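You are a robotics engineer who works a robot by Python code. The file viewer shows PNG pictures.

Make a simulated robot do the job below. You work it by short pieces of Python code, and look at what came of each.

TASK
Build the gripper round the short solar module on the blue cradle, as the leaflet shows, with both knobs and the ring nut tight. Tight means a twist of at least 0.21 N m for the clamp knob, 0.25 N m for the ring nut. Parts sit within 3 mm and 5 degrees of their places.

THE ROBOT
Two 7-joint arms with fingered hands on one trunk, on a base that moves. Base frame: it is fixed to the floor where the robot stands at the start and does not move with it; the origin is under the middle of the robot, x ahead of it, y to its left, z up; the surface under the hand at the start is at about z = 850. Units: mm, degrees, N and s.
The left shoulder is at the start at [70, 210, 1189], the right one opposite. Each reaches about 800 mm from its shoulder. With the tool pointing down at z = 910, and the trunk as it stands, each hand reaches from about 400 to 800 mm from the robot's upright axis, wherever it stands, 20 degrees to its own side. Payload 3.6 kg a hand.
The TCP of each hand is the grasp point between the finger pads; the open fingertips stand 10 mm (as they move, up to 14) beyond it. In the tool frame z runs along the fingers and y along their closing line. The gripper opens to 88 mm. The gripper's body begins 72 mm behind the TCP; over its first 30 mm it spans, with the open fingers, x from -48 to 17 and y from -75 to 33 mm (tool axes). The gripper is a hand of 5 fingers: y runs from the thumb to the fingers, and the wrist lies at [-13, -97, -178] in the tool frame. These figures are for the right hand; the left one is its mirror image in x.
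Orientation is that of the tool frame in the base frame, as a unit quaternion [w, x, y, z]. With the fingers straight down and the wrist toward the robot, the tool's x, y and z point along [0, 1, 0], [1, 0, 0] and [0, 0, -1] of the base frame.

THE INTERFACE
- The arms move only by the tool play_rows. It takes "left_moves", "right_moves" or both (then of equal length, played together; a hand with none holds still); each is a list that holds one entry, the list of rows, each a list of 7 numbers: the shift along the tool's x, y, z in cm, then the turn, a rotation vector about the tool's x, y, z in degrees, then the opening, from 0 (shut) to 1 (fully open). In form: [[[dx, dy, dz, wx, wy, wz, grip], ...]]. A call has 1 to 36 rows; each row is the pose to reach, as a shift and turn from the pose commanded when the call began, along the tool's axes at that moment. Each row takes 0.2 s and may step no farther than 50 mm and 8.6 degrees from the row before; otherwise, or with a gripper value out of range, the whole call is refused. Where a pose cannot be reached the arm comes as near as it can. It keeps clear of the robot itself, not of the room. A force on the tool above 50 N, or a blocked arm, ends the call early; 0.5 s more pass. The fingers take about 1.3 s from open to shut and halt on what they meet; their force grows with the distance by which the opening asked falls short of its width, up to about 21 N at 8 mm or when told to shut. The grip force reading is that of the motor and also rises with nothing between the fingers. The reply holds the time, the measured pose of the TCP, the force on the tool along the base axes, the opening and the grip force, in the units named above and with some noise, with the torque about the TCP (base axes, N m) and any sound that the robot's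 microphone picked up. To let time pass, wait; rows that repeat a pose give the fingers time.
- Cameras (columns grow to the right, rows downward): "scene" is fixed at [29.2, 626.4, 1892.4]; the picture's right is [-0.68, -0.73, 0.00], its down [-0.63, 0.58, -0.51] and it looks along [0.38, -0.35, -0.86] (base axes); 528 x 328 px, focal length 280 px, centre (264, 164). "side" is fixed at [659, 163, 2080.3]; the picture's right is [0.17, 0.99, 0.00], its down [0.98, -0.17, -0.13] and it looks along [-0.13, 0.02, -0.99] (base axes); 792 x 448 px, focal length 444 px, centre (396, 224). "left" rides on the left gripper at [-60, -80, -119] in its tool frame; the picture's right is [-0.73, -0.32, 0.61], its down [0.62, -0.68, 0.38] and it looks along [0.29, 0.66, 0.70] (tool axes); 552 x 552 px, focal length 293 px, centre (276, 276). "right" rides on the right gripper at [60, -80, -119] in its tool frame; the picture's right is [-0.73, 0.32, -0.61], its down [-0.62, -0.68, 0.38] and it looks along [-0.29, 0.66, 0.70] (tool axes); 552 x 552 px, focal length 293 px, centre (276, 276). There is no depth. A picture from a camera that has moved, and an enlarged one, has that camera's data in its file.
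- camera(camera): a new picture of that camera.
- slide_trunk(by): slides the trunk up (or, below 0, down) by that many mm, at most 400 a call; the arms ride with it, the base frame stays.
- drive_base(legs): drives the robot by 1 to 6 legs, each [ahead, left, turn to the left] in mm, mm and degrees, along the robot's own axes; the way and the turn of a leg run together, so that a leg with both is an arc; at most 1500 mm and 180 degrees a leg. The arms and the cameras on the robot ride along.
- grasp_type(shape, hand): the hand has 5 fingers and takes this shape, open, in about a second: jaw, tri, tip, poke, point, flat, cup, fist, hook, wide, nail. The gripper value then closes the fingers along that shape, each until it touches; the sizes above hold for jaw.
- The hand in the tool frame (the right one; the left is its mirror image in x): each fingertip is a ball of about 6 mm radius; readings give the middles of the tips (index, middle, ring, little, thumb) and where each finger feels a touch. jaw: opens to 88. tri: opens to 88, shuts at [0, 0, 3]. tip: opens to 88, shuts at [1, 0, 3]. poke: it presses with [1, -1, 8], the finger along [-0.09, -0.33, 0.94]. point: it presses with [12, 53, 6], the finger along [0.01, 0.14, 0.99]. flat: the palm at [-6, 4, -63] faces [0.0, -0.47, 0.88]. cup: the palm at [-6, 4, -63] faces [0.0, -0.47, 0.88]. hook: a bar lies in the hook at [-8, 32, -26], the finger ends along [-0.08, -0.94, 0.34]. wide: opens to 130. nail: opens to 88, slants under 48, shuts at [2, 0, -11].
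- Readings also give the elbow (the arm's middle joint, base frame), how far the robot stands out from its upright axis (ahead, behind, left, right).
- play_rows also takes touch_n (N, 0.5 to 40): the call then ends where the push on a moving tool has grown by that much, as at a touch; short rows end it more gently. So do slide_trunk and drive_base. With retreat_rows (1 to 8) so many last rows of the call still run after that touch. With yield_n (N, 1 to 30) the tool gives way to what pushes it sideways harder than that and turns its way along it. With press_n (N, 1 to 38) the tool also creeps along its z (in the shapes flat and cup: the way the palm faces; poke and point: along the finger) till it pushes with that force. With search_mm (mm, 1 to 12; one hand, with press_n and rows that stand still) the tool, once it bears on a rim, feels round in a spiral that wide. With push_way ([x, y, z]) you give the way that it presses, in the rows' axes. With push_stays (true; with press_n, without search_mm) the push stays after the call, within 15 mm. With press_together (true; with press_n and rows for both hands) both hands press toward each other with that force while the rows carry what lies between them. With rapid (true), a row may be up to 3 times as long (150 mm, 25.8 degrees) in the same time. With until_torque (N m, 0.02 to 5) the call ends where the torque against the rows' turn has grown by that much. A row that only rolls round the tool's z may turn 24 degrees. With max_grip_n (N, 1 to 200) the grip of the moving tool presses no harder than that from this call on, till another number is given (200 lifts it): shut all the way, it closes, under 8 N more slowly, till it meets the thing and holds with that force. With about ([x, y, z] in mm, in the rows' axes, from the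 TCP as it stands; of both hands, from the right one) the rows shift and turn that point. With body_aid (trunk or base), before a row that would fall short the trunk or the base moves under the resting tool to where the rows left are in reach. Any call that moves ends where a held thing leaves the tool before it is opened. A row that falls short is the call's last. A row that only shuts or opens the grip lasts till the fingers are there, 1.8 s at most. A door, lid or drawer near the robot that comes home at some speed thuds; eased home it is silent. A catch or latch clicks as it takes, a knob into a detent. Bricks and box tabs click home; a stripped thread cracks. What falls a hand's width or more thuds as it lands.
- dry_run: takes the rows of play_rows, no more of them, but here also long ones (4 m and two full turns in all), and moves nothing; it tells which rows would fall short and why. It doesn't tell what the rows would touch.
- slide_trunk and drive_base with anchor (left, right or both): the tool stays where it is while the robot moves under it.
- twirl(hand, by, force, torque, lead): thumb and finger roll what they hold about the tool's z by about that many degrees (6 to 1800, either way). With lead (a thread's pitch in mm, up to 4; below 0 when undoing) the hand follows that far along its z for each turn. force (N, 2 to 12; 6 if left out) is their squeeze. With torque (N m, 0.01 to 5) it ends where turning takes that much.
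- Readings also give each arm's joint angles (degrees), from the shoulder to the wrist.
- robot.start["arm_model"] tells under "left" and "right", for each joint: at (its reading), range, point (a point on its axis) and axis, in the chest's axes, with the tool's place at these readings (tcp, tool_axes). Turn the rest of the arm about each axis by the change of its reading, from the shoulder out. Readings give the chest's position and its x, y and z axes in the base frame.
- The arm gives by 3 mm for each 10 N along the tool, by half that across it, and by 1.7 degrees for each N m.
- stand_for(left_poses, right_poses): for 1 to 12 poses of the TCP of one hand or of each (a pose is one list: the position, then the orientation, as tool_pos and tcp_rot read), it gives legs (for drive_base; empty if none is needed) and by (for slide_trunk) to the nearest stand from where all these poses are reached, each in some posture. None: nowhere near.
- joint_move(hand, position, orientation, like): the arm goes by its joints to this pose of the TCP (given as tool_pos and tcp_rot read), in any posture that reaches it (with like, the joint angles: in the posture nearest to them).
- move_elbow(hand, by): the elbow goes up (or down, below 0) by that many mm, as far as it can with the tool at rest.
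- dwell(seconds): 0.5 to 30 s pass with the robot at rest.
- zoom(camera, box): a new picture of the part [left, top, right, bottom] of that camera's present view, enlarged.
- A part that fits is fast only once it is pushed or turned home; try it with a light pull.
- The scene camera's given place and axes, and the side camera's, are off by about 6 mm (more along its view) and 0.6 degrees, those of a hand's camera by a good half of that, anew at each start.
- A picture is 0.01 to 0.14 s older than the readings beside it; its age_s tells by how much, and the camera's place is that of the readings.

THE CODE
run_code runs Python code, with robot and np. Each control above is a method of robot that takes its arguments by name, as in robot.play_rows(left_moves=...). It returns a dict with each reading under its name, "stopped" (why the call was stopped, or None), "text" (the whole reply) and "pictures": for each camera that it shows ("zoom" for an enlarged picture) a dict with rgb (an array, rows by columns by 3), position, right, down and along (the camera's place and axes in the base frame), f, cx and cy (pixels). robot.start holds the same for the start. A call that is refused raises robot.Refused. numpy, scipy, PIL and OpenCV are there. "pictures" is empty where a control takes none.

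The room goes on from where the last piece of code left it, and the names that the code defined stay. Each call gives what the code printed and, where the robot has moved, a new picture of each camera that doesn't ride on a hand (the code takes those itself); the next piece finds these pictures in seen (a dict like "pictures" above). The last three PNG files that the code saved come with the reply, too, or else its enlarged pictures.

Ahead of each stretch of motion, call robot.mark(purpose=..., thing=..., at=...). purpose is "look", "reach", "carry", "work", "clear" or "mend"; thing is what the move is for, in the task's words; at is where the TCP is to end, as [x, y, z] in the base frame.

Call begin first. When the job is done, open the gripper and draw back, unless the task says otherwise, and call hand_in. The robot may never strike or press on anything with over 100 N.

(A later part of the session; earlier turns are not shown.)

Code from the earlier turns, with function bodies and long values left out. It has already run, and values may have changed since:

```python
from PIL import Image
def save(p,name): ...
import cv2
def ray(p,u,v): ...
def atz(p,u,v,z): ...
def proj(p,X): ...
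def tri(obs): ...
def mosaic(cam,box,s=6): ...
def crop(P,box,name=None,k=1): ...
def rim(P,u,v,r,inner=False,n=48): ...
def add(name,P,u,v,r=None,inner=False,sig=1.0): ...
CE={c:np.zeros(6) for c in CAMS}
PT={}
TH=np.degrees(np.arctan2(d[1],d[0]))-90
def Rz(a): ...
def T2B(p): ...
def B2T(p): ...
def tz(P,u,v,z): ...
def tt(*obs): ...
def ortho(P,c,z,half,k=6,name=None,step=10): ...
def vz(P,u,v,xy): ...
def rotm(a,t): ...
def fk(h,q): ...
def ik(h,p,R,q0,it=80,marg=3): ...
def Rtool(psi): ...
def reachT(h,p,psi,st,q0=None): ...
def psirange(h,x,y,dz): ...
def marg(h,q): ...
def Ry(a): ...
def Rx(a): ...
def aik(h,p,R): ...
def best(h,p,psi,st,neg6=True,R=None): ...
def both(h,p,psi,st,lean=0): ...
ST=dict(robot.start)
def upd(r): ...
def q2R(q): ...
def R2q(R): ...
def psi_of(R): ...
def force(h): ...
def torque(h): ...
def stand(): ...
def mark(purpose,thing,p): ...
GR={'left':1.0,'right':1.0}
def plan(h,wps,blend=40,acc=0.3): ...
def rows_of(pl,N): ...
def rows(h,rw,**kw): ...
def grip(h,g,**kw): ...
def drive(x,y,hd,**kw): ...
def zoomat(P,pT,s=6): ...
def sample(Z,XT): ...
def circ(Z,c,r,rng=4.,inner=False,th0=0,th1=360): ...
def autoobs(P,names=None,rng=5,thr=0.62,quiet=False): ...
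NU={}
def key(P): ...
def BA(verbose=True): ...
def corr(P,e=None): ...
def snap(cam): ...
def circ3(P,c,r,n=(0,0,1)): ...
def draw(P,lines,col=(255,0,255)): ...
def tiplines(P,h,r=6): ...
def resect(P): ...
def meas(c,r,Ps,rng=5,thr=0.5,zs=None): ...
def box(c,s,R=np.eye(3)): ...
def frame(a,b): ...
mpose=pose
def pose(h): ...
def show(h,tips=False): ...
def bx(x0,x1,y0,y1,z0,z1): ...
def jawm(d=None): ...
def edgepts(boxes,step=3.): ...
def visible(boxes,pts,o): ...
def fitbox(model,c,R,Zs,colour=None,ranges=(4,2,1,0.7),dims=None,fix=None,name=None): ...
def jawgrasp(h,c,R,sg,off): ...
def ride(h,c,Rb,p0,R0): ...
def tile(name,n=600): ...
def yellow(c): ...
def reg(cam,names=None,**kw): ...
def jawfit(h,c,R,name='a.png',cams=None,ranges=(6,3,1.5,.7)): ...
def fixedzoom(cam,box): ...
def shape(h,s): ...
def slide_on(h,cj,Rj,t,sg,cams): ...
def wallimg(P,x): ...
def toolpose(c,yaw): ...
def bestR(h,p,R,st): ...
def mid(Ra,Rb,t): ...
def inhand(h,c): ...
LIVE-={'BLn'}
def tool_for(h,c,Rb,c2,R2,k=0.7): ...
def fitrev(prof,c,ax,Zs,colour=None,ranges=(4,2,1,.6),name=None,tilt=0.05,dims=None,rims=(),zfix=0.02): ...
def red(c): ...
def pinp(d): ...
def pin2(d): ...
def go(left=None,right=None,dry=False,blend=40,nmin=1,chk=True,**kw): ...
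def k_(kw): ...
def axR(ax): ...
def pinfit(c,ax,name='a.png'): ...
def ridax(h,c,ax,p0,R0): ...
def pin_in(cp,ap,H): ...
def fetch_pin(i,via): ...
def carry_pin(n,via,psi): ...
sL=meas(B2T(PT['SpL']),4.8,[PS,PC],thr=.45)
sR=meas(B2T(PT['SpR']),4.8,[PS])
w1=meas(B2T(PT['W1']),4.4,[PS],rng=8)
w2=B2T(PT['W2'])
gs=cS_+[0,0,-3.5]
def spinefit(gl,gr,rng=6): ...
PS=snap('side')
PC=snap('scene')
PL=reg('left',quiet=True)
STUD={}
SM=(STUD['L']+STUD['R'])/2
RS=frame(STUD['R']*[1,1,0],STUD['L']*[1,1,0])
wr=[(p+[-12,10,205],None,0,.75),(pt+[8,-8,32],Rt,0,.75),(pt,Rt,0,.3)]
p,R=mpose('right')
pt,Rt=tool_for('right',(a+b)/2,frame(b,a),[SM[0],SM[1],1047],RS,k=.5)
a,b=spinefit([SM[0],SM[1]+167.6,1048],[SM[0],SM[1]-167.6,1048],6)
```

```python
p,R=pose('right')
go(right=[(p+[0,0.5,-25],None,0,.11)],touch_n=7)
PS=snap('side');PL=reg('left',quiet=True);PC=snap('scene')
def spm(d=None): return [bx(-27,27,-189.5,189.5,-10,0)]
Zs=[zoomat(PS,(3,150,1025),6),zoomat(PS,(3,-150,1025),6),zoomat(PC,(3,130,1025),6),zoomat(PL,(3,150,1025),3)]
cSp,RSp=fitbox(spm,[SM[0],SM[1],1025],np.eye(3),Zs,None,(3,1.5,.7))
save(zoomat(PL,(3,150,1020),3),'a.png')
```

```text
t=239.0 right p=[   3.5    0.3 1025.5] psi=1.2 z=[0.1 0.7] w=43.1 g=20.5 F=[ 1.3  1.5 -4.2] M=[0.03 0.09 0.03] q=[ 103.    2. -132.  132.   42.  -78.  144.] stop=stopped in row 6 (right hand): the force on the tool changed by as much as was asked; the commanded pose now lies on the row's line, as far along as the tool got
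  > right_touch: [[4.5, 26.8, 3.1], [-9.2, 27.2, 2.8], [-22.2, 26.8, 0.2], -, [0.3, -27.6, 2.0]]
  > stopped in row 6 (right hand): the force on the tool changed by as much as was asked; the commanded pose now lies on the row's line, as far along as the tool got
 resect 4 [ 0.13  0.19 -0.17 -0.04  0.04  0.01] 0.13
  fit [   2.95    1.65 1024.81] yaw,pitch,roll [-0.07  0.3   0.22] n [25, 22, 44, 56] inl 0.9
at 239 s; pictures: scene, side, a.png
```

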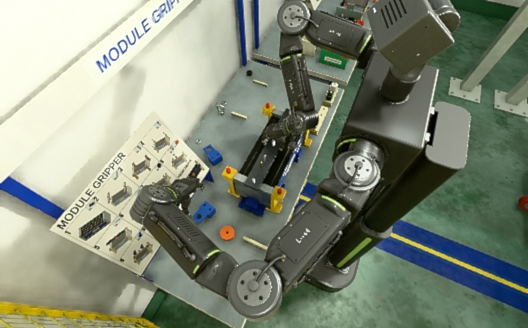

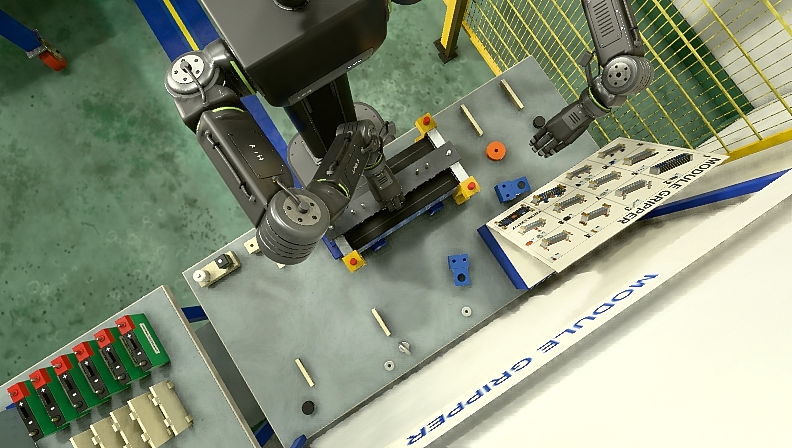

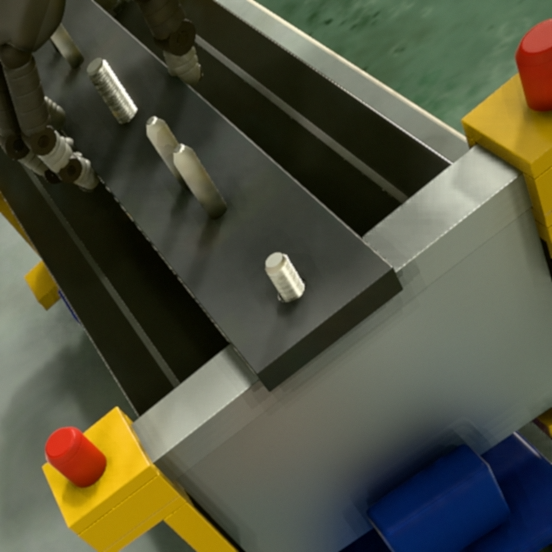

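```python
s0=stand()
P3=[('W1','right',(371,-242,852),0),('W2','right',(365,11,852),18),('kR','right',(342,-476,866),-20),('studR','right',(2,-166,1075),80),('studR2','right',(2,-166,1075),100),('studL','right',(3,170,1075),55),('kL','left',(36,480,866),-20),('studLl','left',(3,170,1075),-80),('ring','right',(351,-183,885),0),('ctr','right',(2,2,1110),75),('ctrl','left',(2,2,1075),-75)]
for st in[(*s0[:3],1200),(*s0[:3],1160),(*s0[:3],1120),(-325,4,0,1220)]:
    print(np.round(st),' '.join(f"{n}:{best(h,p,ps,st)[0]:.0f}" for n,h,p,ps in P3))
p,R=pose('right')
mark('clear','spine',p+[0,0,50]);grip('right',.76)
mark('reach','washer',w1+[0,0,2])
go(right=[(p+[0,0,60],None,.8,.6),((200,-170,1110),0,.9),((320,-235,1110),0,1.)],blend=[20,60])
```

```text
[-345.    4.    0. 1200.] W1:40 W2:-4 kR:14 studR:10 studR2:16 studL:27 kL:40 studLl:10 ring:39 ctr:13 ctrl:12
[-345.    4.    0. 1160.] W1:42 W2:19 kR:30 studR:12 studR2:18 studL:28 kL:37 studLl:12 ring:36 ctr:16 ctrl:14
[-345.    4.    0. 1120.] W1:38 W2:23 kR:36 studR:15 studR2:16 studL:28 kL:34 studLl:15 ring:34 ctr:20 ctrl:17
[-325    4    0 1220] W1:45 W2:20 kR:32 studR:5 studR2:12 studL:25 kL:40 studLl:5 ring:39 ctr:8 ctrl:7
t=240.3 right p=[   1.2    1.  1025.2] psi=1.2 z=[-0.   0.7] w=67.9 g=0.0 F=[-0.4 -0.7  0.7] M=[-0.01 -0.01 -0.01] q=[ 103.    2. -132.  132.   42.  -78.  144.] stop=None
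  tips [[5.6, 38.5, 3.1], [-9.2, 40.2, 3.4], [-22.7, 39.7, 0.3], [-34.9, 37.6, -11.4], [0.4, -40.9, 3.1]]
  > right_mean force: [0.3, 0.85, -1.14]
t=244.3 right p=[ 319.  -235.6 1110.3] psi=-0.2 z=[-0.  -0.2] w=86.6 g=0.0 F=[ 1.4  0.4 -0.5] M=[-0.01  0.01 -0.01] q=[ 102.   40. -120.   80.   73.  -43.   53.] stop=None
at 244 s; pictures: scene, side
```

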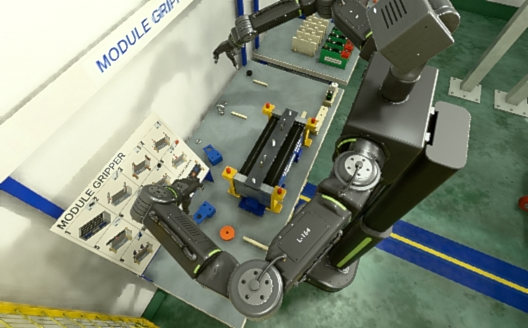

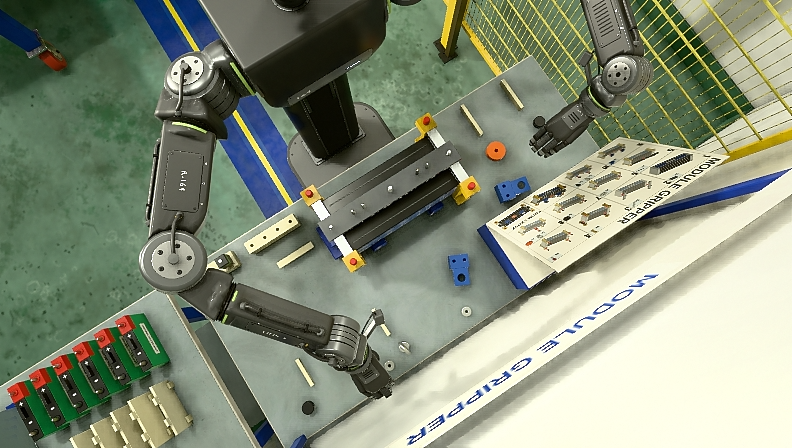

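```python
drive(-320,4,0)
r=upd(robot.slide_trunk(by=-125));print(stand(),r['stopped']);show('left')
shape('right','nail')
go(right=[(w1+[-3,0,60],0,.42,.5),(w1+[0,0,28],0,.41,.2)],blend=[15]);print(ST['right_fingertips'],B2T(ST['right_elbow']))
LIVE|={'W1'}
PR=reg('right');p,R=mpose('right');print((w1-p)@R,pose('right')[0])
PS=snap('side')
Image.fromarray(np.hstack([draw(zoomat(PR,p-[0,0,10],2.5),tiplines(PR,'right'))['rgb'][52:500],draw(zoomat(PS,p,6),tiplines(PS,'right'))['rgb']])).save('a.png')
```

```text
stand [-321.2   -0.7   -0.5 1341.4] None
(np.float64(-321.1574428218682), np.float64(-0.7552685720757636), np.float64(-0.5227332845712951), 1215.4) None
t=248.0 left p=[ 129.9  345.2 1016.5] psi=-85.6 z=[0.  0.1] w=70.2 g=0.1 F=[-0.3  0.   0.2] M=[-0.02  0.01 -0.04] q=[ 90.  78. -94.  96. 125. -74. -74.] stop=None
t=248.9 right p=[ 341.1 -238.9  985.8] psi=-0.7 z=[-0.  -0.2] w=81.8 g=0.1 F=[ 0.6 -0.5 -0.6] M=[ 0.02 -0.01 -0.02] q=[ 102.   39. -120.   80.   73.  -43.   53.] stop=None
  tips [[2.1, 49.4, 2.4], [-7.2, -2.9, -38.1], [-21.0, -5.2, -42.6], [-30.8, -7.9, -46.8], [-0.1, -50.3, 0.9]]
t=252.6 right p=[ 371.2 -240.7  880. ] psi=-0.1 z=[-0.3 -0. ] w=36.1 g=0.0 F=[ 0.  -0.2  0.2] M=[ 0.    0.   -0.01] q=[  87.   30. -120.   60.   75.  -32.   47.] stop=None
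[[0.5, 22.9, -10.8], [-8.6, -3.4, -39.5], [-21.2, -6.1, -46.6], [-30.3, -7.1, -51.6], [0.9, -23.8, -11.4]] [  25.98 -344.73 1186.  ]
right W1(-0.9,-1.4 r4.5 q0.97)
 resect 1 [-0.53 -1.07  0.2   0.1  -0.04  0.02] 0.47
[-0.93  0.23 25.95] [ 371.12 -241.05  880.71]
at 253 s; pictures: scene, side, a.png
```

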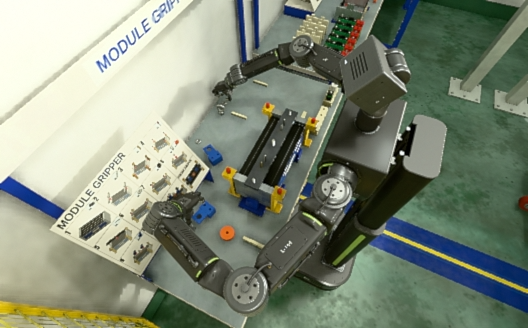

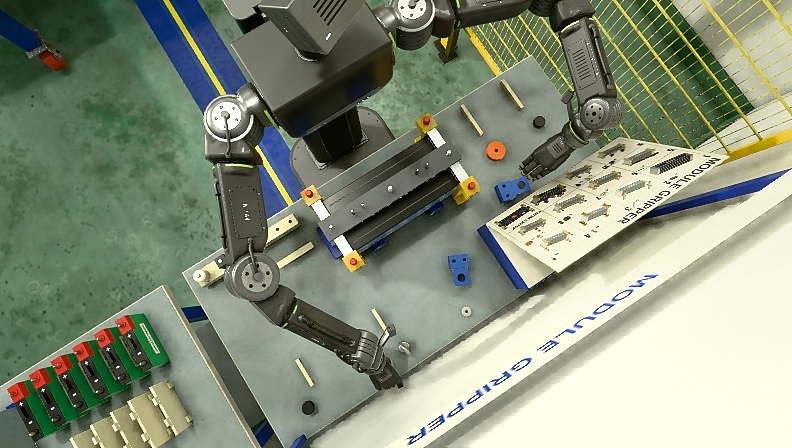

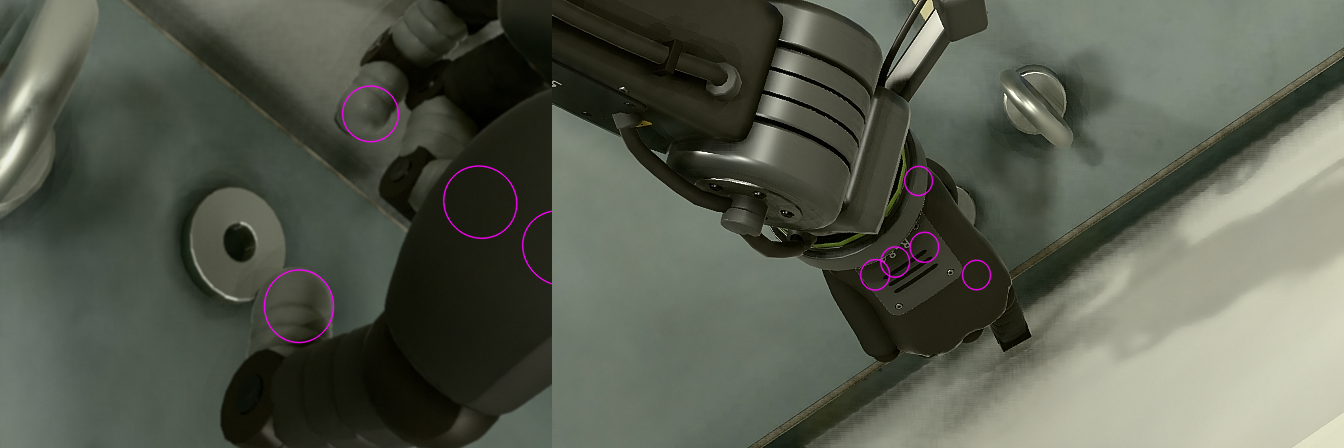

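```python
show('right',True)
```

```text
t=252.6 right p=[ 371.2 -240.7  880. ] psi=-0.1 z=[-0.3 -0. ] w=36.1 g=0.0 F=[ 0.  -0.2  0.2] M=[ 0.    0.   -0.01] q=[  87.   30. -120.   60.   75.  -32.   47.] stop=None
  tips [[0.5, 22.9, -10.8], [-8.6, -3.4, -39.5], [-21.2, -6.1, -46.6], [-30.3, -7.1, -51.6], [0.9, -23.8, -11.4]]
at 253 s; pictures: none, as the robot has not moved
```

```python
PR=snap('right');PS=snap('side');PC=snap('scene')
save(PR,'a.png');save(PS,'b.png')
Z=zoomat(PR,w1,3);save(Z,'c.png')
print(w1,w2,pose('right'))
```

```text
[ 371.29 -241.61  854.05] [365.48  11.4  854.04] (array([ 371.12, -241.05,  880.71]), array([[ 0.,  1.,  0.],
       [ 1., -0.,  0.],
       [ 0.,  0., -1.]]))
at 253 s; pictures: a.png, b.png, c.png
```

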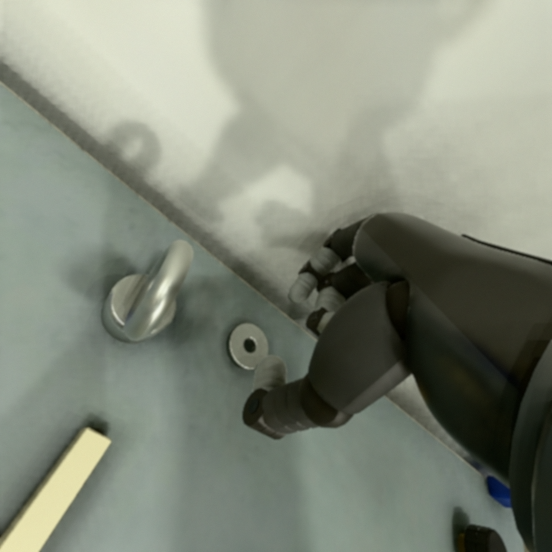

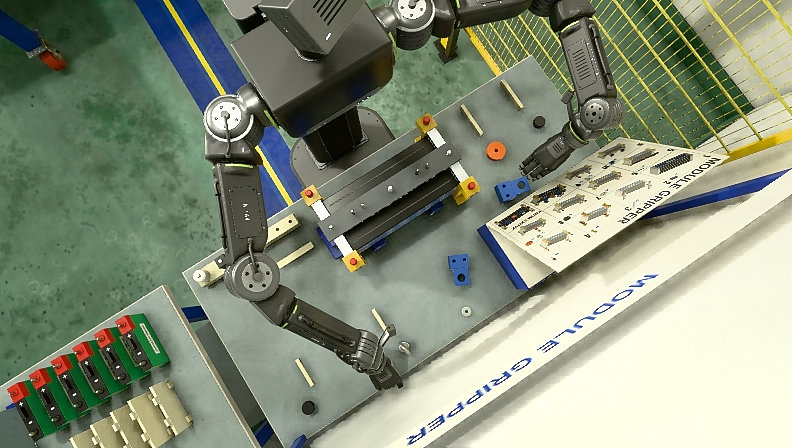

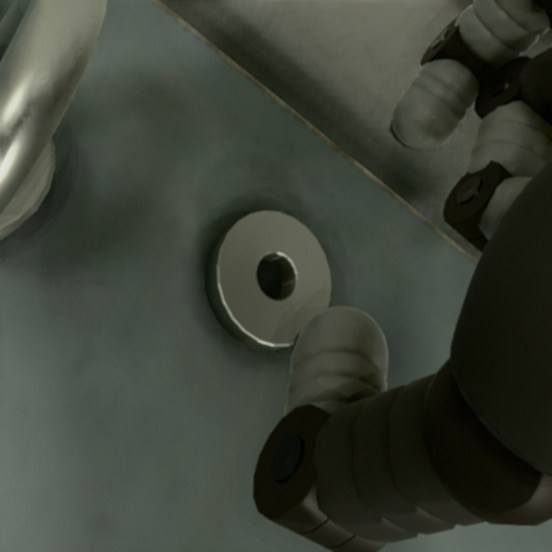

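```python
mark('reach','washer',(371.7,-242.5,845))
go(right=[((371.7,-242.5,849.5),0,None,0.5)],touch_n=5)
show('right',True)
r=rows('right',[[0,0,0,0,0,0,GR['right']]]*5,press_n=3)
PR=snap('right');Z=zoomat(PR,w1,3);save(Z,'c.png')
```

```text
t=254.3 right p=[ 372.4 -243.6  848.8] psi=-0.1 z=[-0.3 -0. ] w=36.4 g=0.1 F=[-0.3  1.8  0.3] M=[-0.01 -0.03  0.01] q=[  83.   28. -119.   55.   75.  -29.   46.] stop=None
t=254.3 right p=[ 372.4 -243.6  848.8] psi=-0.1 z=[-0.3 -0. ] w=36.4 g=0.1 F=[-0.3  1.8  0.3] M=[-0.01 -0.03  0.01] q=[  83.   28. -119.   55.   75.  -29.   46.] stop=None
  tips [[1.1, 23.0, -10.1], [-8.6, -3.4, -39.5], [-21.2, -6.1, -46.6], [-30.3, -7.1, -51.6], [0.9, -23.8, -11.4]]
t=255.6 right p=[ 371.4 -242.2  844.6] psi=0.1 z=[-0.2  0. ] w=36.5 g=0.0 F=[-0.3 -0.4  3.4] M=[-0.01 -0.01  0.05] q=[  82.   28. -119.   54.   74.  -29.   46.] stop=None
  tips [[0.9, 23.4, -10.5], [-8.6, -3.4, -39.5], [-21.2, -6.1, -46.6], [-30.3, -7.1, -51.6], [0.9, -23.8, -11.4]]
  > right_mean force: [0.13, -0.11, 0.8]
  > right_touch: [[4.0, 21.0, -4.5], -, -, -, -]
at 256 s; pictures: scene, side, c.png
```

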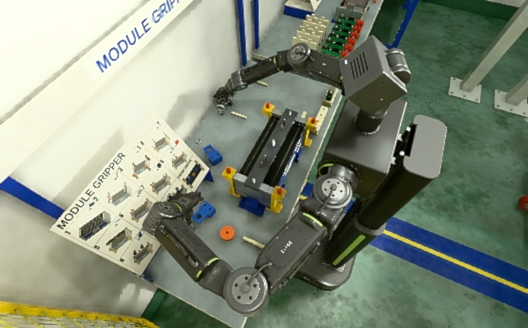

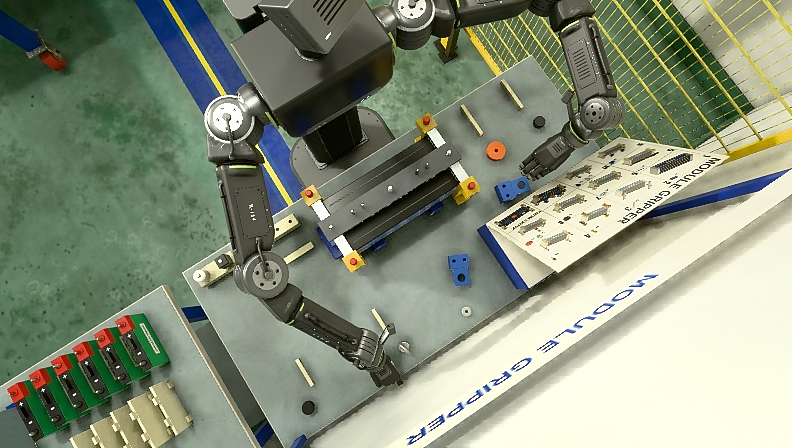

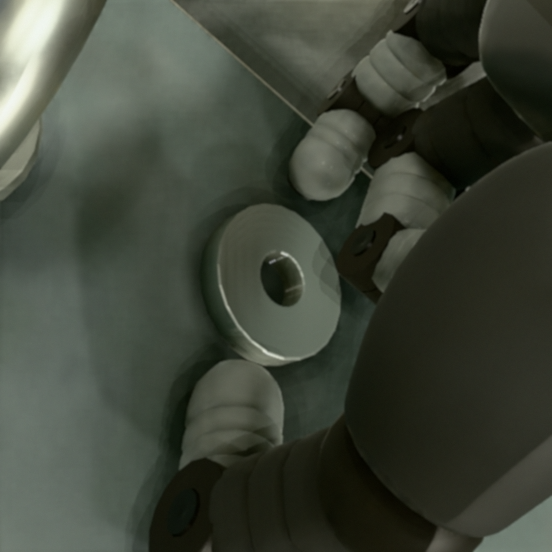

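```python
mark('work','washer',(371.7,-242.5,845))
r=rows('right',[[0,0,0,0,0,0,0]],press_n=3,max_grip_n=5)
PR=snap('right');Z=zoomat(PR,w1,3);save(Z,'c.png')
```

```text
t=257.3 right p=[ 370.3 -243.2  844.8] psi=-0.1 z=[-0.3 -0. ] w=22.0 g=4.9 F=[-1.   0.2  3.7] M=[-0.03 -0.03  0.05] q=[  82.   28. -119.   54.   75.  -29.   46.] stop=None
  tips [[2.9, 16.0, -10.7], [-7.1, -3.1, -45.2], [-21.1, -6.0, -50.1], [-30.5, -6.7, -55.0], [1.6, -17.9, -11.4]]
  > right_touch: [[1.0, 13.9, -7.9], -, -, -, [0.2, -12.6, -7.8]]
at 257 s; pictures: scene, side, c.png
```

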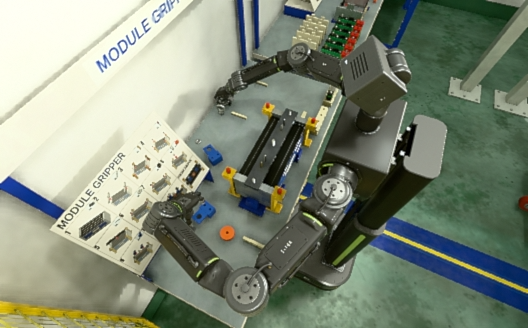

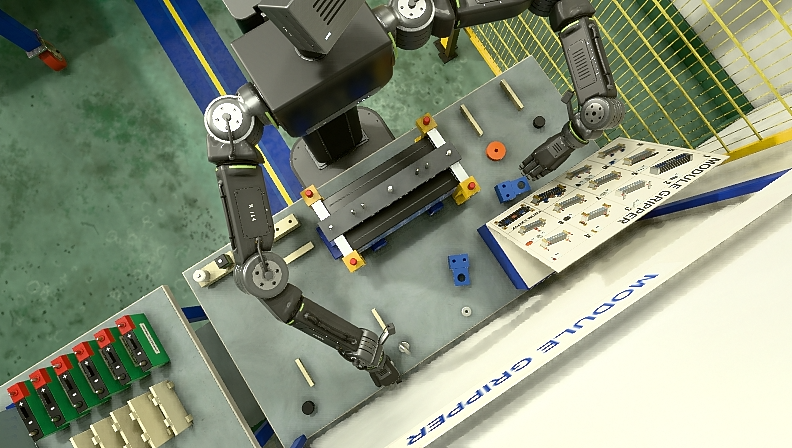

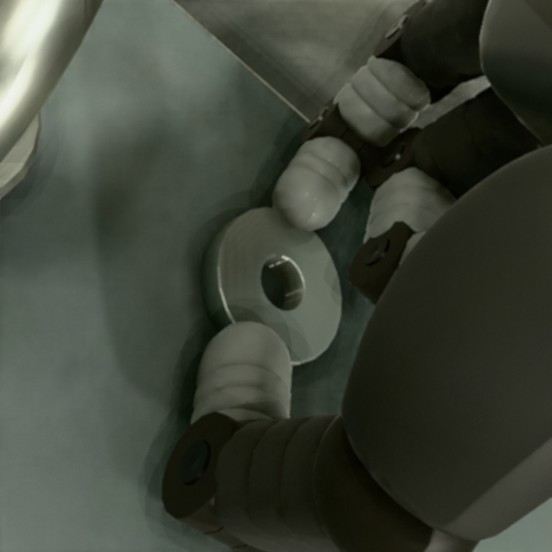

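```python
LIVE-={'W1'}
mark('carry','washer',(2.5,-166,1020))
r=rows('right',[[0,0,-0.8*i,0,0,0,0] for i in range(1,6)])
PR=snap('right');p,R=pose('right');Z=zoomat(PR,p+R@[1,0,-7],4);save(Z,'c.png')
st=(*stand(),1215)
print(st)
for ps in range(40,131,10):
    print(ps,[ (round(best('right',(2.5,-166,z),ps,st)[0],1)) for z in(1020,1050,1090)],best('right',(2.5,-166,1030),ps,st)[1].round())
```

```text
t=258.8 right p=[ 369.9 -242.8  884.7] psi=0.1 z=[-0.3 -0. ] w=21.6 g=5.3 F=[0.5 0.8 0. ] M=[ 0.02 -0.01  0.  ] q=[  87.   31. -117.   60.   74.  -33.   47.] stop=None
  tips [[2.9, 16.0, -10.7], [-6.1, -1.9, -47.9], [-21.0, -4.5, -53.2], [-30.9, -5.7, -57.7], [1.6, -17.2, -11.0]]
  > right_touch: [[0.5, 11.6, -8.5], -, -, -, [0.0, -13.0, -6.7]]
(np.float64(-321.1574428218682), np.float64(-0.7552685720757636), np.float64(-0.5227332845712951), 1216.0, 1215)
40 [np.float64(-9.5), np.float64(-9.5), np.float64(-8.2)] [ 149.   67. -156.  154.   60.  -41.   52.]
50 [np.float64(-6.5), np.float64(-6.5), np.float64(-5.2)] [ 146.   72. -152.  150.   73.  -39.   30.]
60 [np.float64(-3.0), np.float64(-3.2), np.float64(-2.0)] [ 137.   75. -143.  147.   85.  -41.    9.]
70 [np.float64(0.5), np.float64(0.2), np.float64(1.5)] [ 135.   75. -140.  144.   97.  -41.  -10.]
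80 [np.float64(4.0), np.float64(4.0), np.float64(5.0)] [ 130.   73. -136.  140.  108.  -43.  -27.]
90 [np.float64(7.5), np.float64(7.5), np.float64(8.5)] [ 125.   72. -131.  136.  116.  -47.  -41.]
100 [np.float64(11.0), np.float64(11.0), np.float64(11.8)] [ 129.   66. -136.  133.  126.  -48.  -57.]
110 [np.float64(14.2), np.float64(14.0), np.float64(15.0)] [ 124.   64. -131.  130.  130.  -54.  -67.]
120 [np.float64(17.2), np.float64(17.0), np.float64(18.0)] [ 120.   62. -126.  127.  132.  -60.  -75.]
130 [np.float64(17.1), np.float64(17.4), np.float64(14.7)] [-48. 130.  37. 124. 146. -57. -95.]
at 259 s; pictures: scene, side, c.png
```

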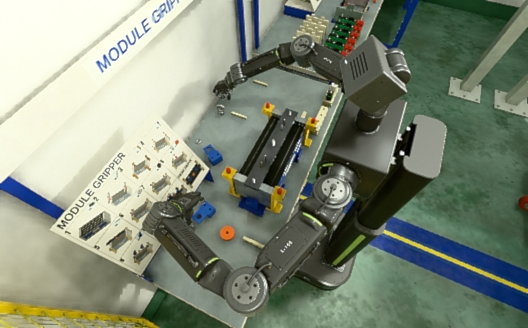

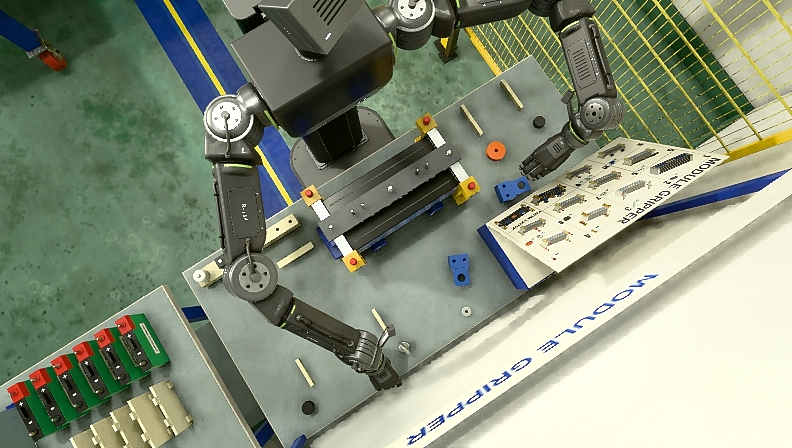

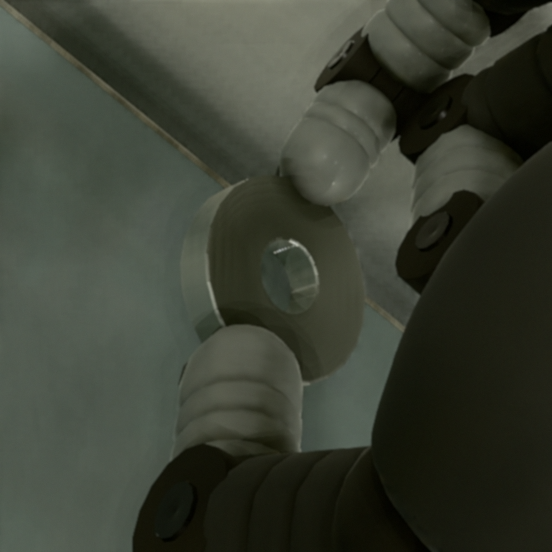

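```python
p,R=mpose('right');print(p,R)
WASH=[(13,-2,13,2),(4.4,1.9,4.4,2)]
def inhand(h,c,ax):
    p,R=pose(h);return R.T@(c-p),R.T@ax
PR=reg('right')
p,R=pose('right');c0=p+R@[0.5,-0.7,-7]
Z=zoomat(PR,c0,4)
c,ax=fitrev(WASH,c0,(0,0,1),[Z],None,(3,2,1,.6),'a.png',tilt=0.01,rims=[(0,1,0,360),(1,1,0,360),(0,0,-70,70)],zfix=0.3)
print(inhand('right',c,ax))
```

```text
[ 369.93 -242.84  884.7 ] [[-0.  1. -0.]
 [ 1.  0. -0.]
 [-0. -0. -1.]]
right 
  rev [ 370.26 -242.44  892.16] tilt [-1.17 -4.35] n [90] inl 0.92 
(array([ 1.02, -0.96, -7.86]), array([-0.08, -0.02, -1.  ]))
at 259 s; pictures: a.png
```

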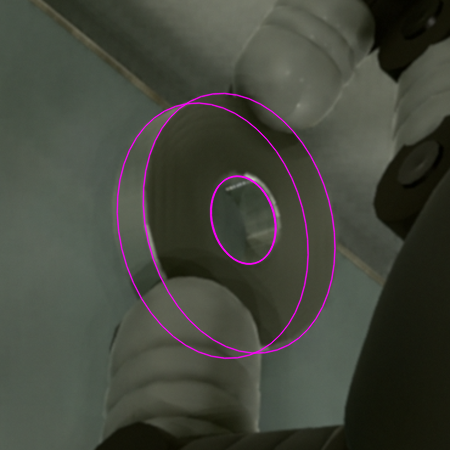

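```python
cw,aw=inhand('right',c,ax)
Rt=Rtool(97);tp=np.array([*STUD['R'][:2],1044+8])-Rt@cw;print(tp)
W=[((345,-245,985),10),((200,-235,1070),50),((tp[0]+15,tp[1]-8,1070),92),(tp,97,None,0.5)]
if go(right=W,dry=True):
    mark('carry','washer',tp)
    go(right=W,blend=[60,60,15]);show('right',True)
    PR=reg('right');save(PR,'a.png');p,R=pose('right');Z=zoomat(PR,p+R@cw,3);save(Z,'b.png')
```

```text
[   3.37 -164.94 1044.14]
18 rows: every row is in reach
t=262.9 right p=[   3.1 -162.  1043.9] psi=97.1 z=[-0.  -0.1] w=19.6 g=3.1 F=[-0.7  0.1  0.5] M=[-0.    0.02  0.03] q=[ 105.   74. -105.  136.  117.  -58.  -44.] stop=None
  > right_touch: [[1.4, 11.6, -5.8], -, -, -, [-1.1, -13.9, -4.1]]
t=262.9 right p=[   3.1 -162.  1043.9] psi=97.1 z=[-0.  -0.1] w=19.6 g=3.1 F=[-0.7  0.1  0.5] M=[-0.    0.02  0.03] q=[ 105.   74. -105.  136.  117.  -58.  -44.] stop=None
  tips [[2.2, 14.9, -11.6], [-8.0, -3.3, -45.6], [-20.9, -5.1, -52.0], [-29.6, -6.0, -55.8], [1.0, -18.1, -11.5]]
  > right_touch: [[1.4, 11.6, -5.8], -, -, -, [-1.1, -13.9, -4.1]]
right W2(-2.1,-1.5 r4.3 q0.69)
 resect 1 [ 0.3  -0.08 -0.08  0.01  0.08 -0.05] 0.17
at 263 s; pictures: scene, side, a.png, b.png
```

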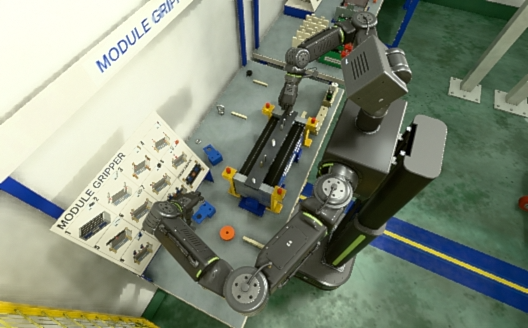

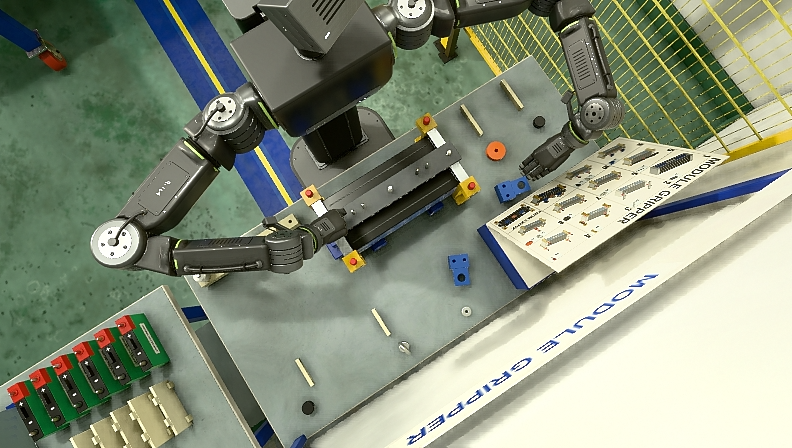

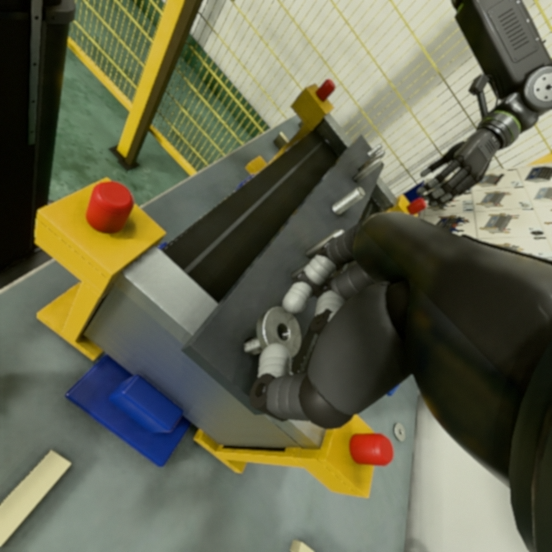

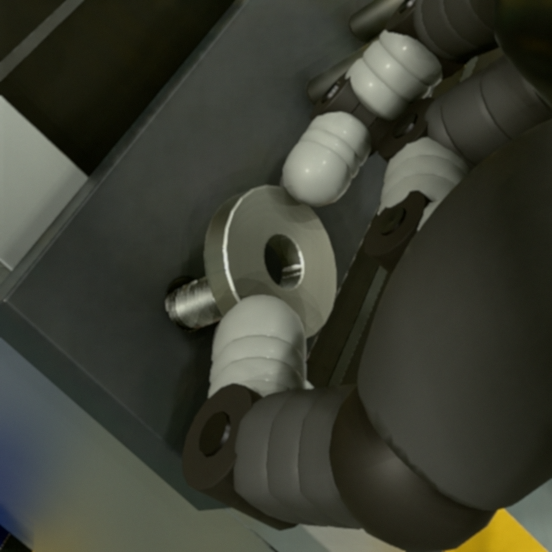

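```python
p,R=mpose('right');c0=p+R@[0.3,-1.2,-5]
Z=zoomat(PR,c0+[0,0,-8],4)
c,ax=fitrev(WASH,c0,(0,0,1),[Z],None,(3,2,1,.6),'a.png',tilt=0.01,rims=[(0,1,0,360),(1,1,0,360),(0,0,-70,70)],zfix=0.1)
print(inhand('right',c,ax),pose('right')[0],p)
s=np.array([*STUD['R'][:2],1025.])
Zd=draw(Z,[circ3(None,s,4),circ3(None,s,5),circ3(None,s+[0,0,19],4)]+tiplines(Z,'right'))
Image.fromarray(cv2.resize(Zd['rgb'],(1100,1100),interpolation=cv2.INTER_CUBIC)).save('b.png')
print(PT.keys())
```

```text
rev [   3.08 -160.79 1047.79] tilt [3.57 1.38] n [99] inl 0.95 
(array([-0.14,  3.69, -3.91]), array([-0.06,  0.02, -1.  ])) [   3.39 -164.47 1043.89] [   3.06 -161.96 1043.9 ]
dict_keys(['B1a', 'B1b', 'B1c', 'B2a', 'B2b', 'B2c', 'BarAl', 'BarAr', 'BarBl', 'BarBr', 'J1', 'J2', 'J3', 'J4', 'MLF', 'MRF', 'SB', 'SW', 'SpL', 'SpR', 'Spacer', 'Stud', 'W1', 'W2', 'MRN', 'MLN', 'BRn', 'BRf', 'BLn', 'BLf'])
at 263 s; pictures: a.png, b.png
```

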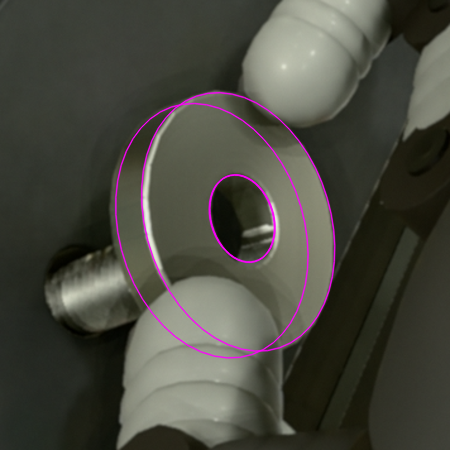

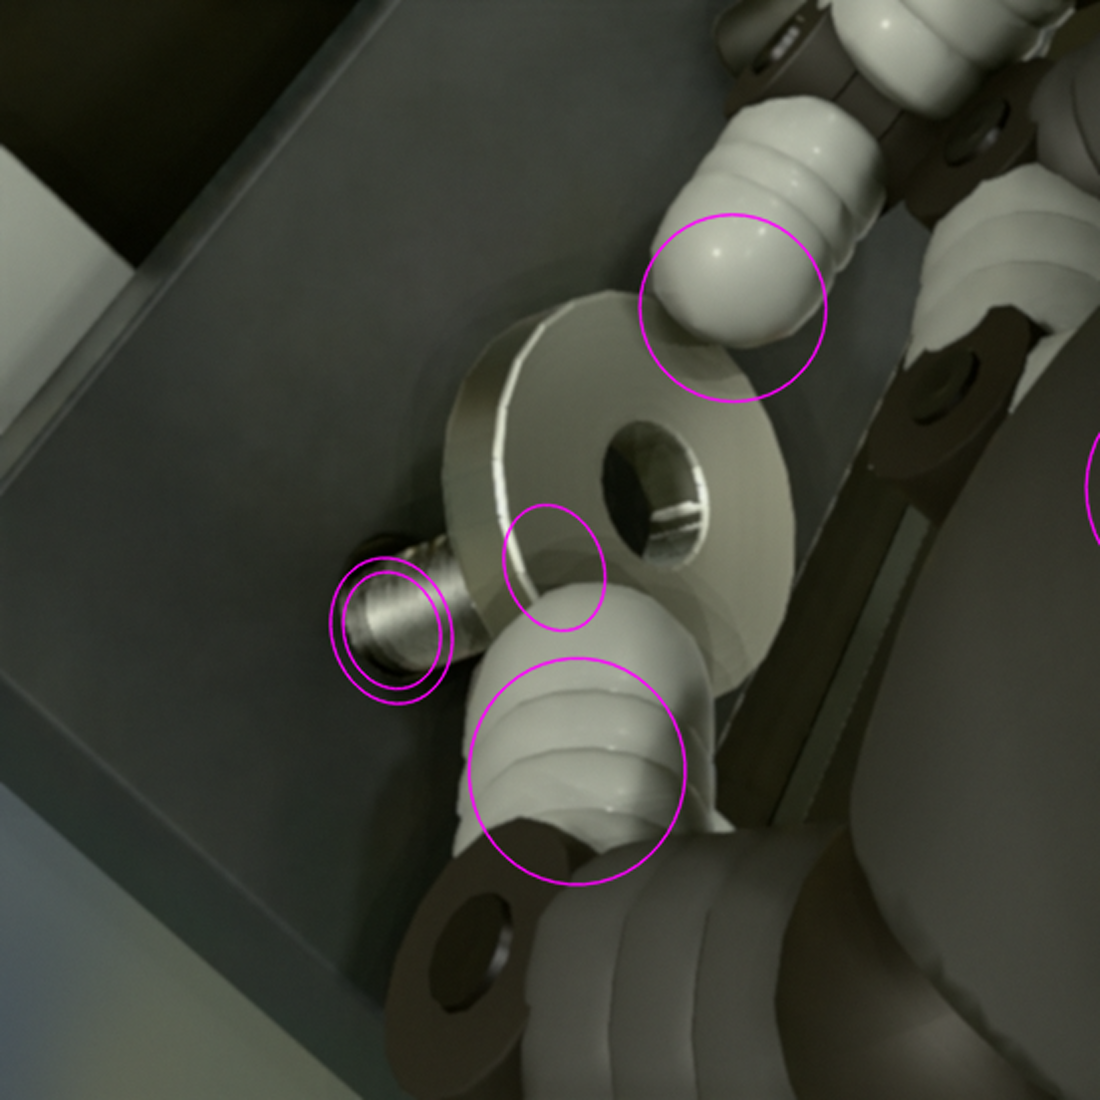

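```python
def held(h,P,prof,c0t,Zs=None,name='a.png',s=4,fixy=None,rims=((0,1,0,360),(1,1,0,360),(0,0,-70,70)),tilt=0.01,ranges=(3,2,1,.6),colour=None,ax0=None):
    """in-hand pose from the hand camera; depth fixed by the tips' middle"""
    p,R=P['tool'];c0=p+R@np.array(c0t,float);Z=zoomat(P,c0,s)
    c,ax=fitrev(prof,c0,(0,0,1) if ax0 is None else ax0,[Z],colour,ranges,name,tilt=tilt,rims=rims,zfix=0.1)
    o=B2T(corr(Z)['position']);ct=R.T@(c-p);ot=R.T@(o-p);d=ct-ot
    if fixy is not None: ct2=ot+d*(fixy-ot[1])/d[1]
    else: ct2=ct
    print('  in hand raw',ct,'fixed',ct2,'axis',R.T@ax)
    return ct2,p+R@ct2,ax,Z
def tipmid(h):
    t=np.array(ST[h+'_fingertips']);return (t[0]+t[4])/2
print(tipmid('right'),PR['tool'][0])
ct,c,ax,Z=held('right',PR,WASH,(1,-1,-7),fixy=tipmid('right')[1])
Z=zoomat(PR,s,6);print(circ(Z,s,5,3), circ(Z,s,4.5,3),c)
go(right=[((3.4,-164.6,1040),97,None,0.3)],touch_n=2);show('right',True)
PR=snap('right')
ct,c,ax,Z=held('right',PR,WASH,(1,-1,-7),fixy=tipmid('right')[1])
Z=zoomat(PR,s,6);print(circ(Z,s,5,3), circ(Z,s,4.5,3),c)
Z=zoomat(PR,s+[0,0,12],5)
Zd=draw(Z,[circ3(None,s,4),circ3(None,s,5),circ3(None,s+[0,0,19],4),circ3(None,[c[0],c[1],1025],4)])
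Image.fromarray(cv2.resize(Zd['rgb'],(1100,1100),interpolation=cv2.INTER_CUBIC)).save('b.png')
```

```text
Traceback (most recent call last):
  File "code86", line 12, in <module>
    print(tipmid('right'),PR['tool'][0])
                          ~~^^^^^^^^
KeyError: 'tool'
at 263 s; pictures: none, as the robot has not moved
```

```python
def toolof(P):
    h=P['cam'];R=pose(h)[1];return B2T(P['position'])-R@np.array([60 if h=='right' else -60,-80,-119.]),R
def held(h,P,prof,c0t,Zs=None,name='a.png',s=4,fixy=None,rims=((0,1,0,360),(1,1,0,360),(0,0,-70,70)),tilt=0.01,ranges=(3,2,1,.6),colour=None,ax0=None):
    """in-hand pose from the hand camera; depth fixed by the tips' middle"""
    p,R=toolof(P);c0=p+R@np.array(c0t,float);Z=zoomat(P,c0,s)
    c,ax=fitrev(prof,c0,(0,0,1) if ax0 is None else ax0,[Z],colour,ranges,name,tilt=tilt,rims=rims,zfix=0.1)
    o=B2T(corr(Z)['position']);ct=R.T@(c-p);ot=R.T@(o-p);d=ct-ot
    if fixy is not None: ct2=ot+d*(fixy-ot[1])/d[1]
    else: ct2=ct
    print('  in hand raw',ct,'fixed',ct2,'axis',R.T@ax)
    return ct2,p+R@ct2,ax,Z
for i in range(3):
    PR=snap('right')
    print(tipmid('right'),toolof(PR)[0],key(PR) in NU)
ct,c,ax,Z=held('right',PR,WASH,(1,-1,-7),fixy=tipmid('right')[1])
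Z=zoomat(PR,s,6);print(circ(Z,s,5,3), circ(Z,s,4.5,3),c)
print(CE['right'],NU.get(key(PR)))
```

```text
[  1.6   -1.6  -11.55] [   2.47 -161.33 1046.39] True
[  1.6   -1.6  -11.55] [   2.47 -161.33 1046.39] True
[  1.6   -1.6  -11.55] [   2.47 -161.33 1046.39] True
  rev [   3.1  -160.79 1047.85] tilt [3.44 2.66] n [99] inl 0.91 
  in hand raw [-0.69  0.46 -1.46] fixed [ 0.94 -1.6  -4.42] axis [-0.07  0.04 -1.  ]
(array([   3.44, -163.36, 1025.  ]), np.float64(4.415499172878124), np.float64(0.5138888888888888)) (array([   3.41, -163.35, 1025.  ]), np.float64(4.41657628086345), np.float64(0.5)) [   1.73 -163.03 1050.82]
[-3.5  -0.71  2.83 -0.01 -0.01  0.03] [ 0.3  -0.08 -0.08  0.01  0.08 -0.05]
at 263 s; pictures: a.png
```

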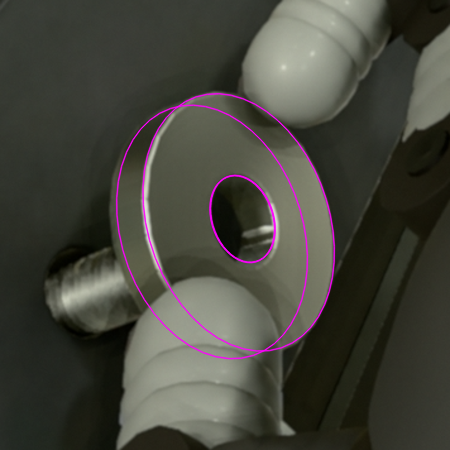

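```python
S0=robot.start
for h in('left','right'):
    if h in S0['pictures']:
        R=q2R(S0[h+'_tcp_rot']);print(h,R.T@(S0['pictures'][h]['position']-np.array(S0[h+'_tool_pos'])))
for h in('left','right'):
    P=snap(h);p,R=mpose(h);p2,R2=pose(h)
    print(h,R.T@(B2T(P['position'])-p),R2.T@(B2T(P['position'])-p2),'corr',R.T@(B2T(corr(P)['position'])-p))
    print((R2.T@Rz(-TH)@np.array([P['right'],P['down'],P['along']]).T).T)
r=robot.camera(camera='right');print({k:v for k,v in r.items() if k!='pictures'}, {k:v for k,v in r['pictures']['right'].items() if k!='rgb'})
```

```text
left [ -59.   -81.5 -120.2]
right [  60.6  -81.4 -119.3]
left [ -58.63  -80.86 -117.92] [ -59.41  -79.88 -119.25] corr [ -59.4   -82.01 -123.42]
[[-0.73 -0.32  0.6 ]
 [ 0.62 -0.68  0.39]
 [ 0.29  0.66  0.7 ]]
right [  60.71  -79.42 -121.32] [  60.53  -76.77 -121.51] corr [  62.74  -78.1  -117.78]
[[-0.73  0.32 -0.6 ]
 [-0.62 -0.68  0.38]
 [-0.29  0.66  0.7 ]]
{'stopped': None, 'text': 'taken', 'taken': ''} {'position': array([ 493.1,  -55.7, 1165.4]), 'right': array([0.47, 0.64, 0.6 ]), 'down': array([ 0.88, -0.28, -0.38]), 'along': array([-0.08,  0.71, -0.7 ]), 'f': 293.0, 'cx': 276.0, 'cy': 276.0, 'age_s': 0.019}
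at 263 s; pictures: scene, side
```

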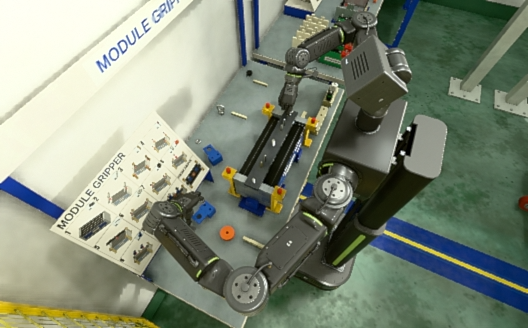

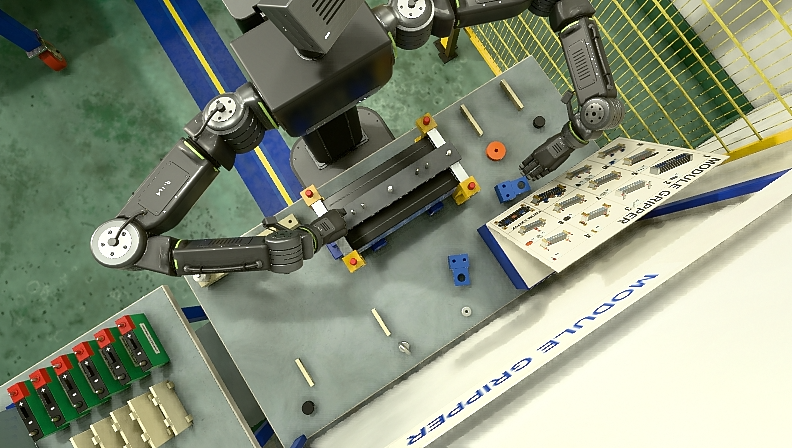

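```python
go(right=[((3.6,-163.9,1043),97,None,0.3)],touch_n=2,nmin=2);show('right',True)
PR=snap('right');print(toolof(PR)[0])
ct,c,ax,Z=held('right',PR,WASH,(1,-1,-5),fixy=tipmid('right')[1])
Z=zoomat(PR,s,6);print(circ(Z,s,4.5,3),c)
Z=zoomat(PR,s+[0,0,12],5)
Zd=draw(Z,[circ3(None,[c[0],c[1],1025],4.4),circ3(None,[c[0],c[1],1034],4),circ3(None,[c[0],c[1],1044],4)])
Image.fromarray(cv2.resize(Zd['rgb'],(1100,1100),interpolation=cv2.INTER_CUBIC)).save('b.png')
```

```text
t=263.7 right p=[   2.3 -162.7 1043.2] psi=97.1 z=[-0.  -0.1] w=19.8 g=2.5 F=[-0.3  0.5  0.5] M=[-0.   -0.01 -0.02] q=[ 105.   74. -105.  136.  117.  -58.  -44.] stop=None
  > right_touch: [[0.6, 11.9, -5.6], -, -, -, [-0.7, -13.4, -5.4]]
t=263.7 right p=[   2.3 -162.7 1043.2] psi=97.1 z=[-0.  -0.1] w=19.8 g=2.5 F=[-0.3  0.5  0.5] M=[-0.   -0.01 -0.02] q=[ 105.   74. -105.  136.  117.  -58.  -44.] stop=None
  tips [[2.2, 14.9, -11.6], [-8.0, -3.3, -45.6], [-21.7, -5.3, -50.6], [-29.6, -6.0, -55.8], [1.0, -18.1, -11.5]]
  > right_touch: [[0.6, 11.9, -5.6], -, -, -, [-0.7, -13.4, -5.4]]
[   4.66 -163.   1045.  ]
  rev [   4.77 -162.57 1046.14] tilt [2.58 1.56] n [98] inl 0.95 
  in hand raw [-0.16  0.41 -1.14] fixed [ 1.43 -1.6  -4.03] axis [-0.05  0.02 -1.  ]
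(array([   4.71, -165.73, 1025.  ]), np.float64(4.094385710595429), np.float64(0.6666666666666666)) [   3.44 -164.76 1049.03]
at 264 s; pictures: scene, side, a.png, b.png
```

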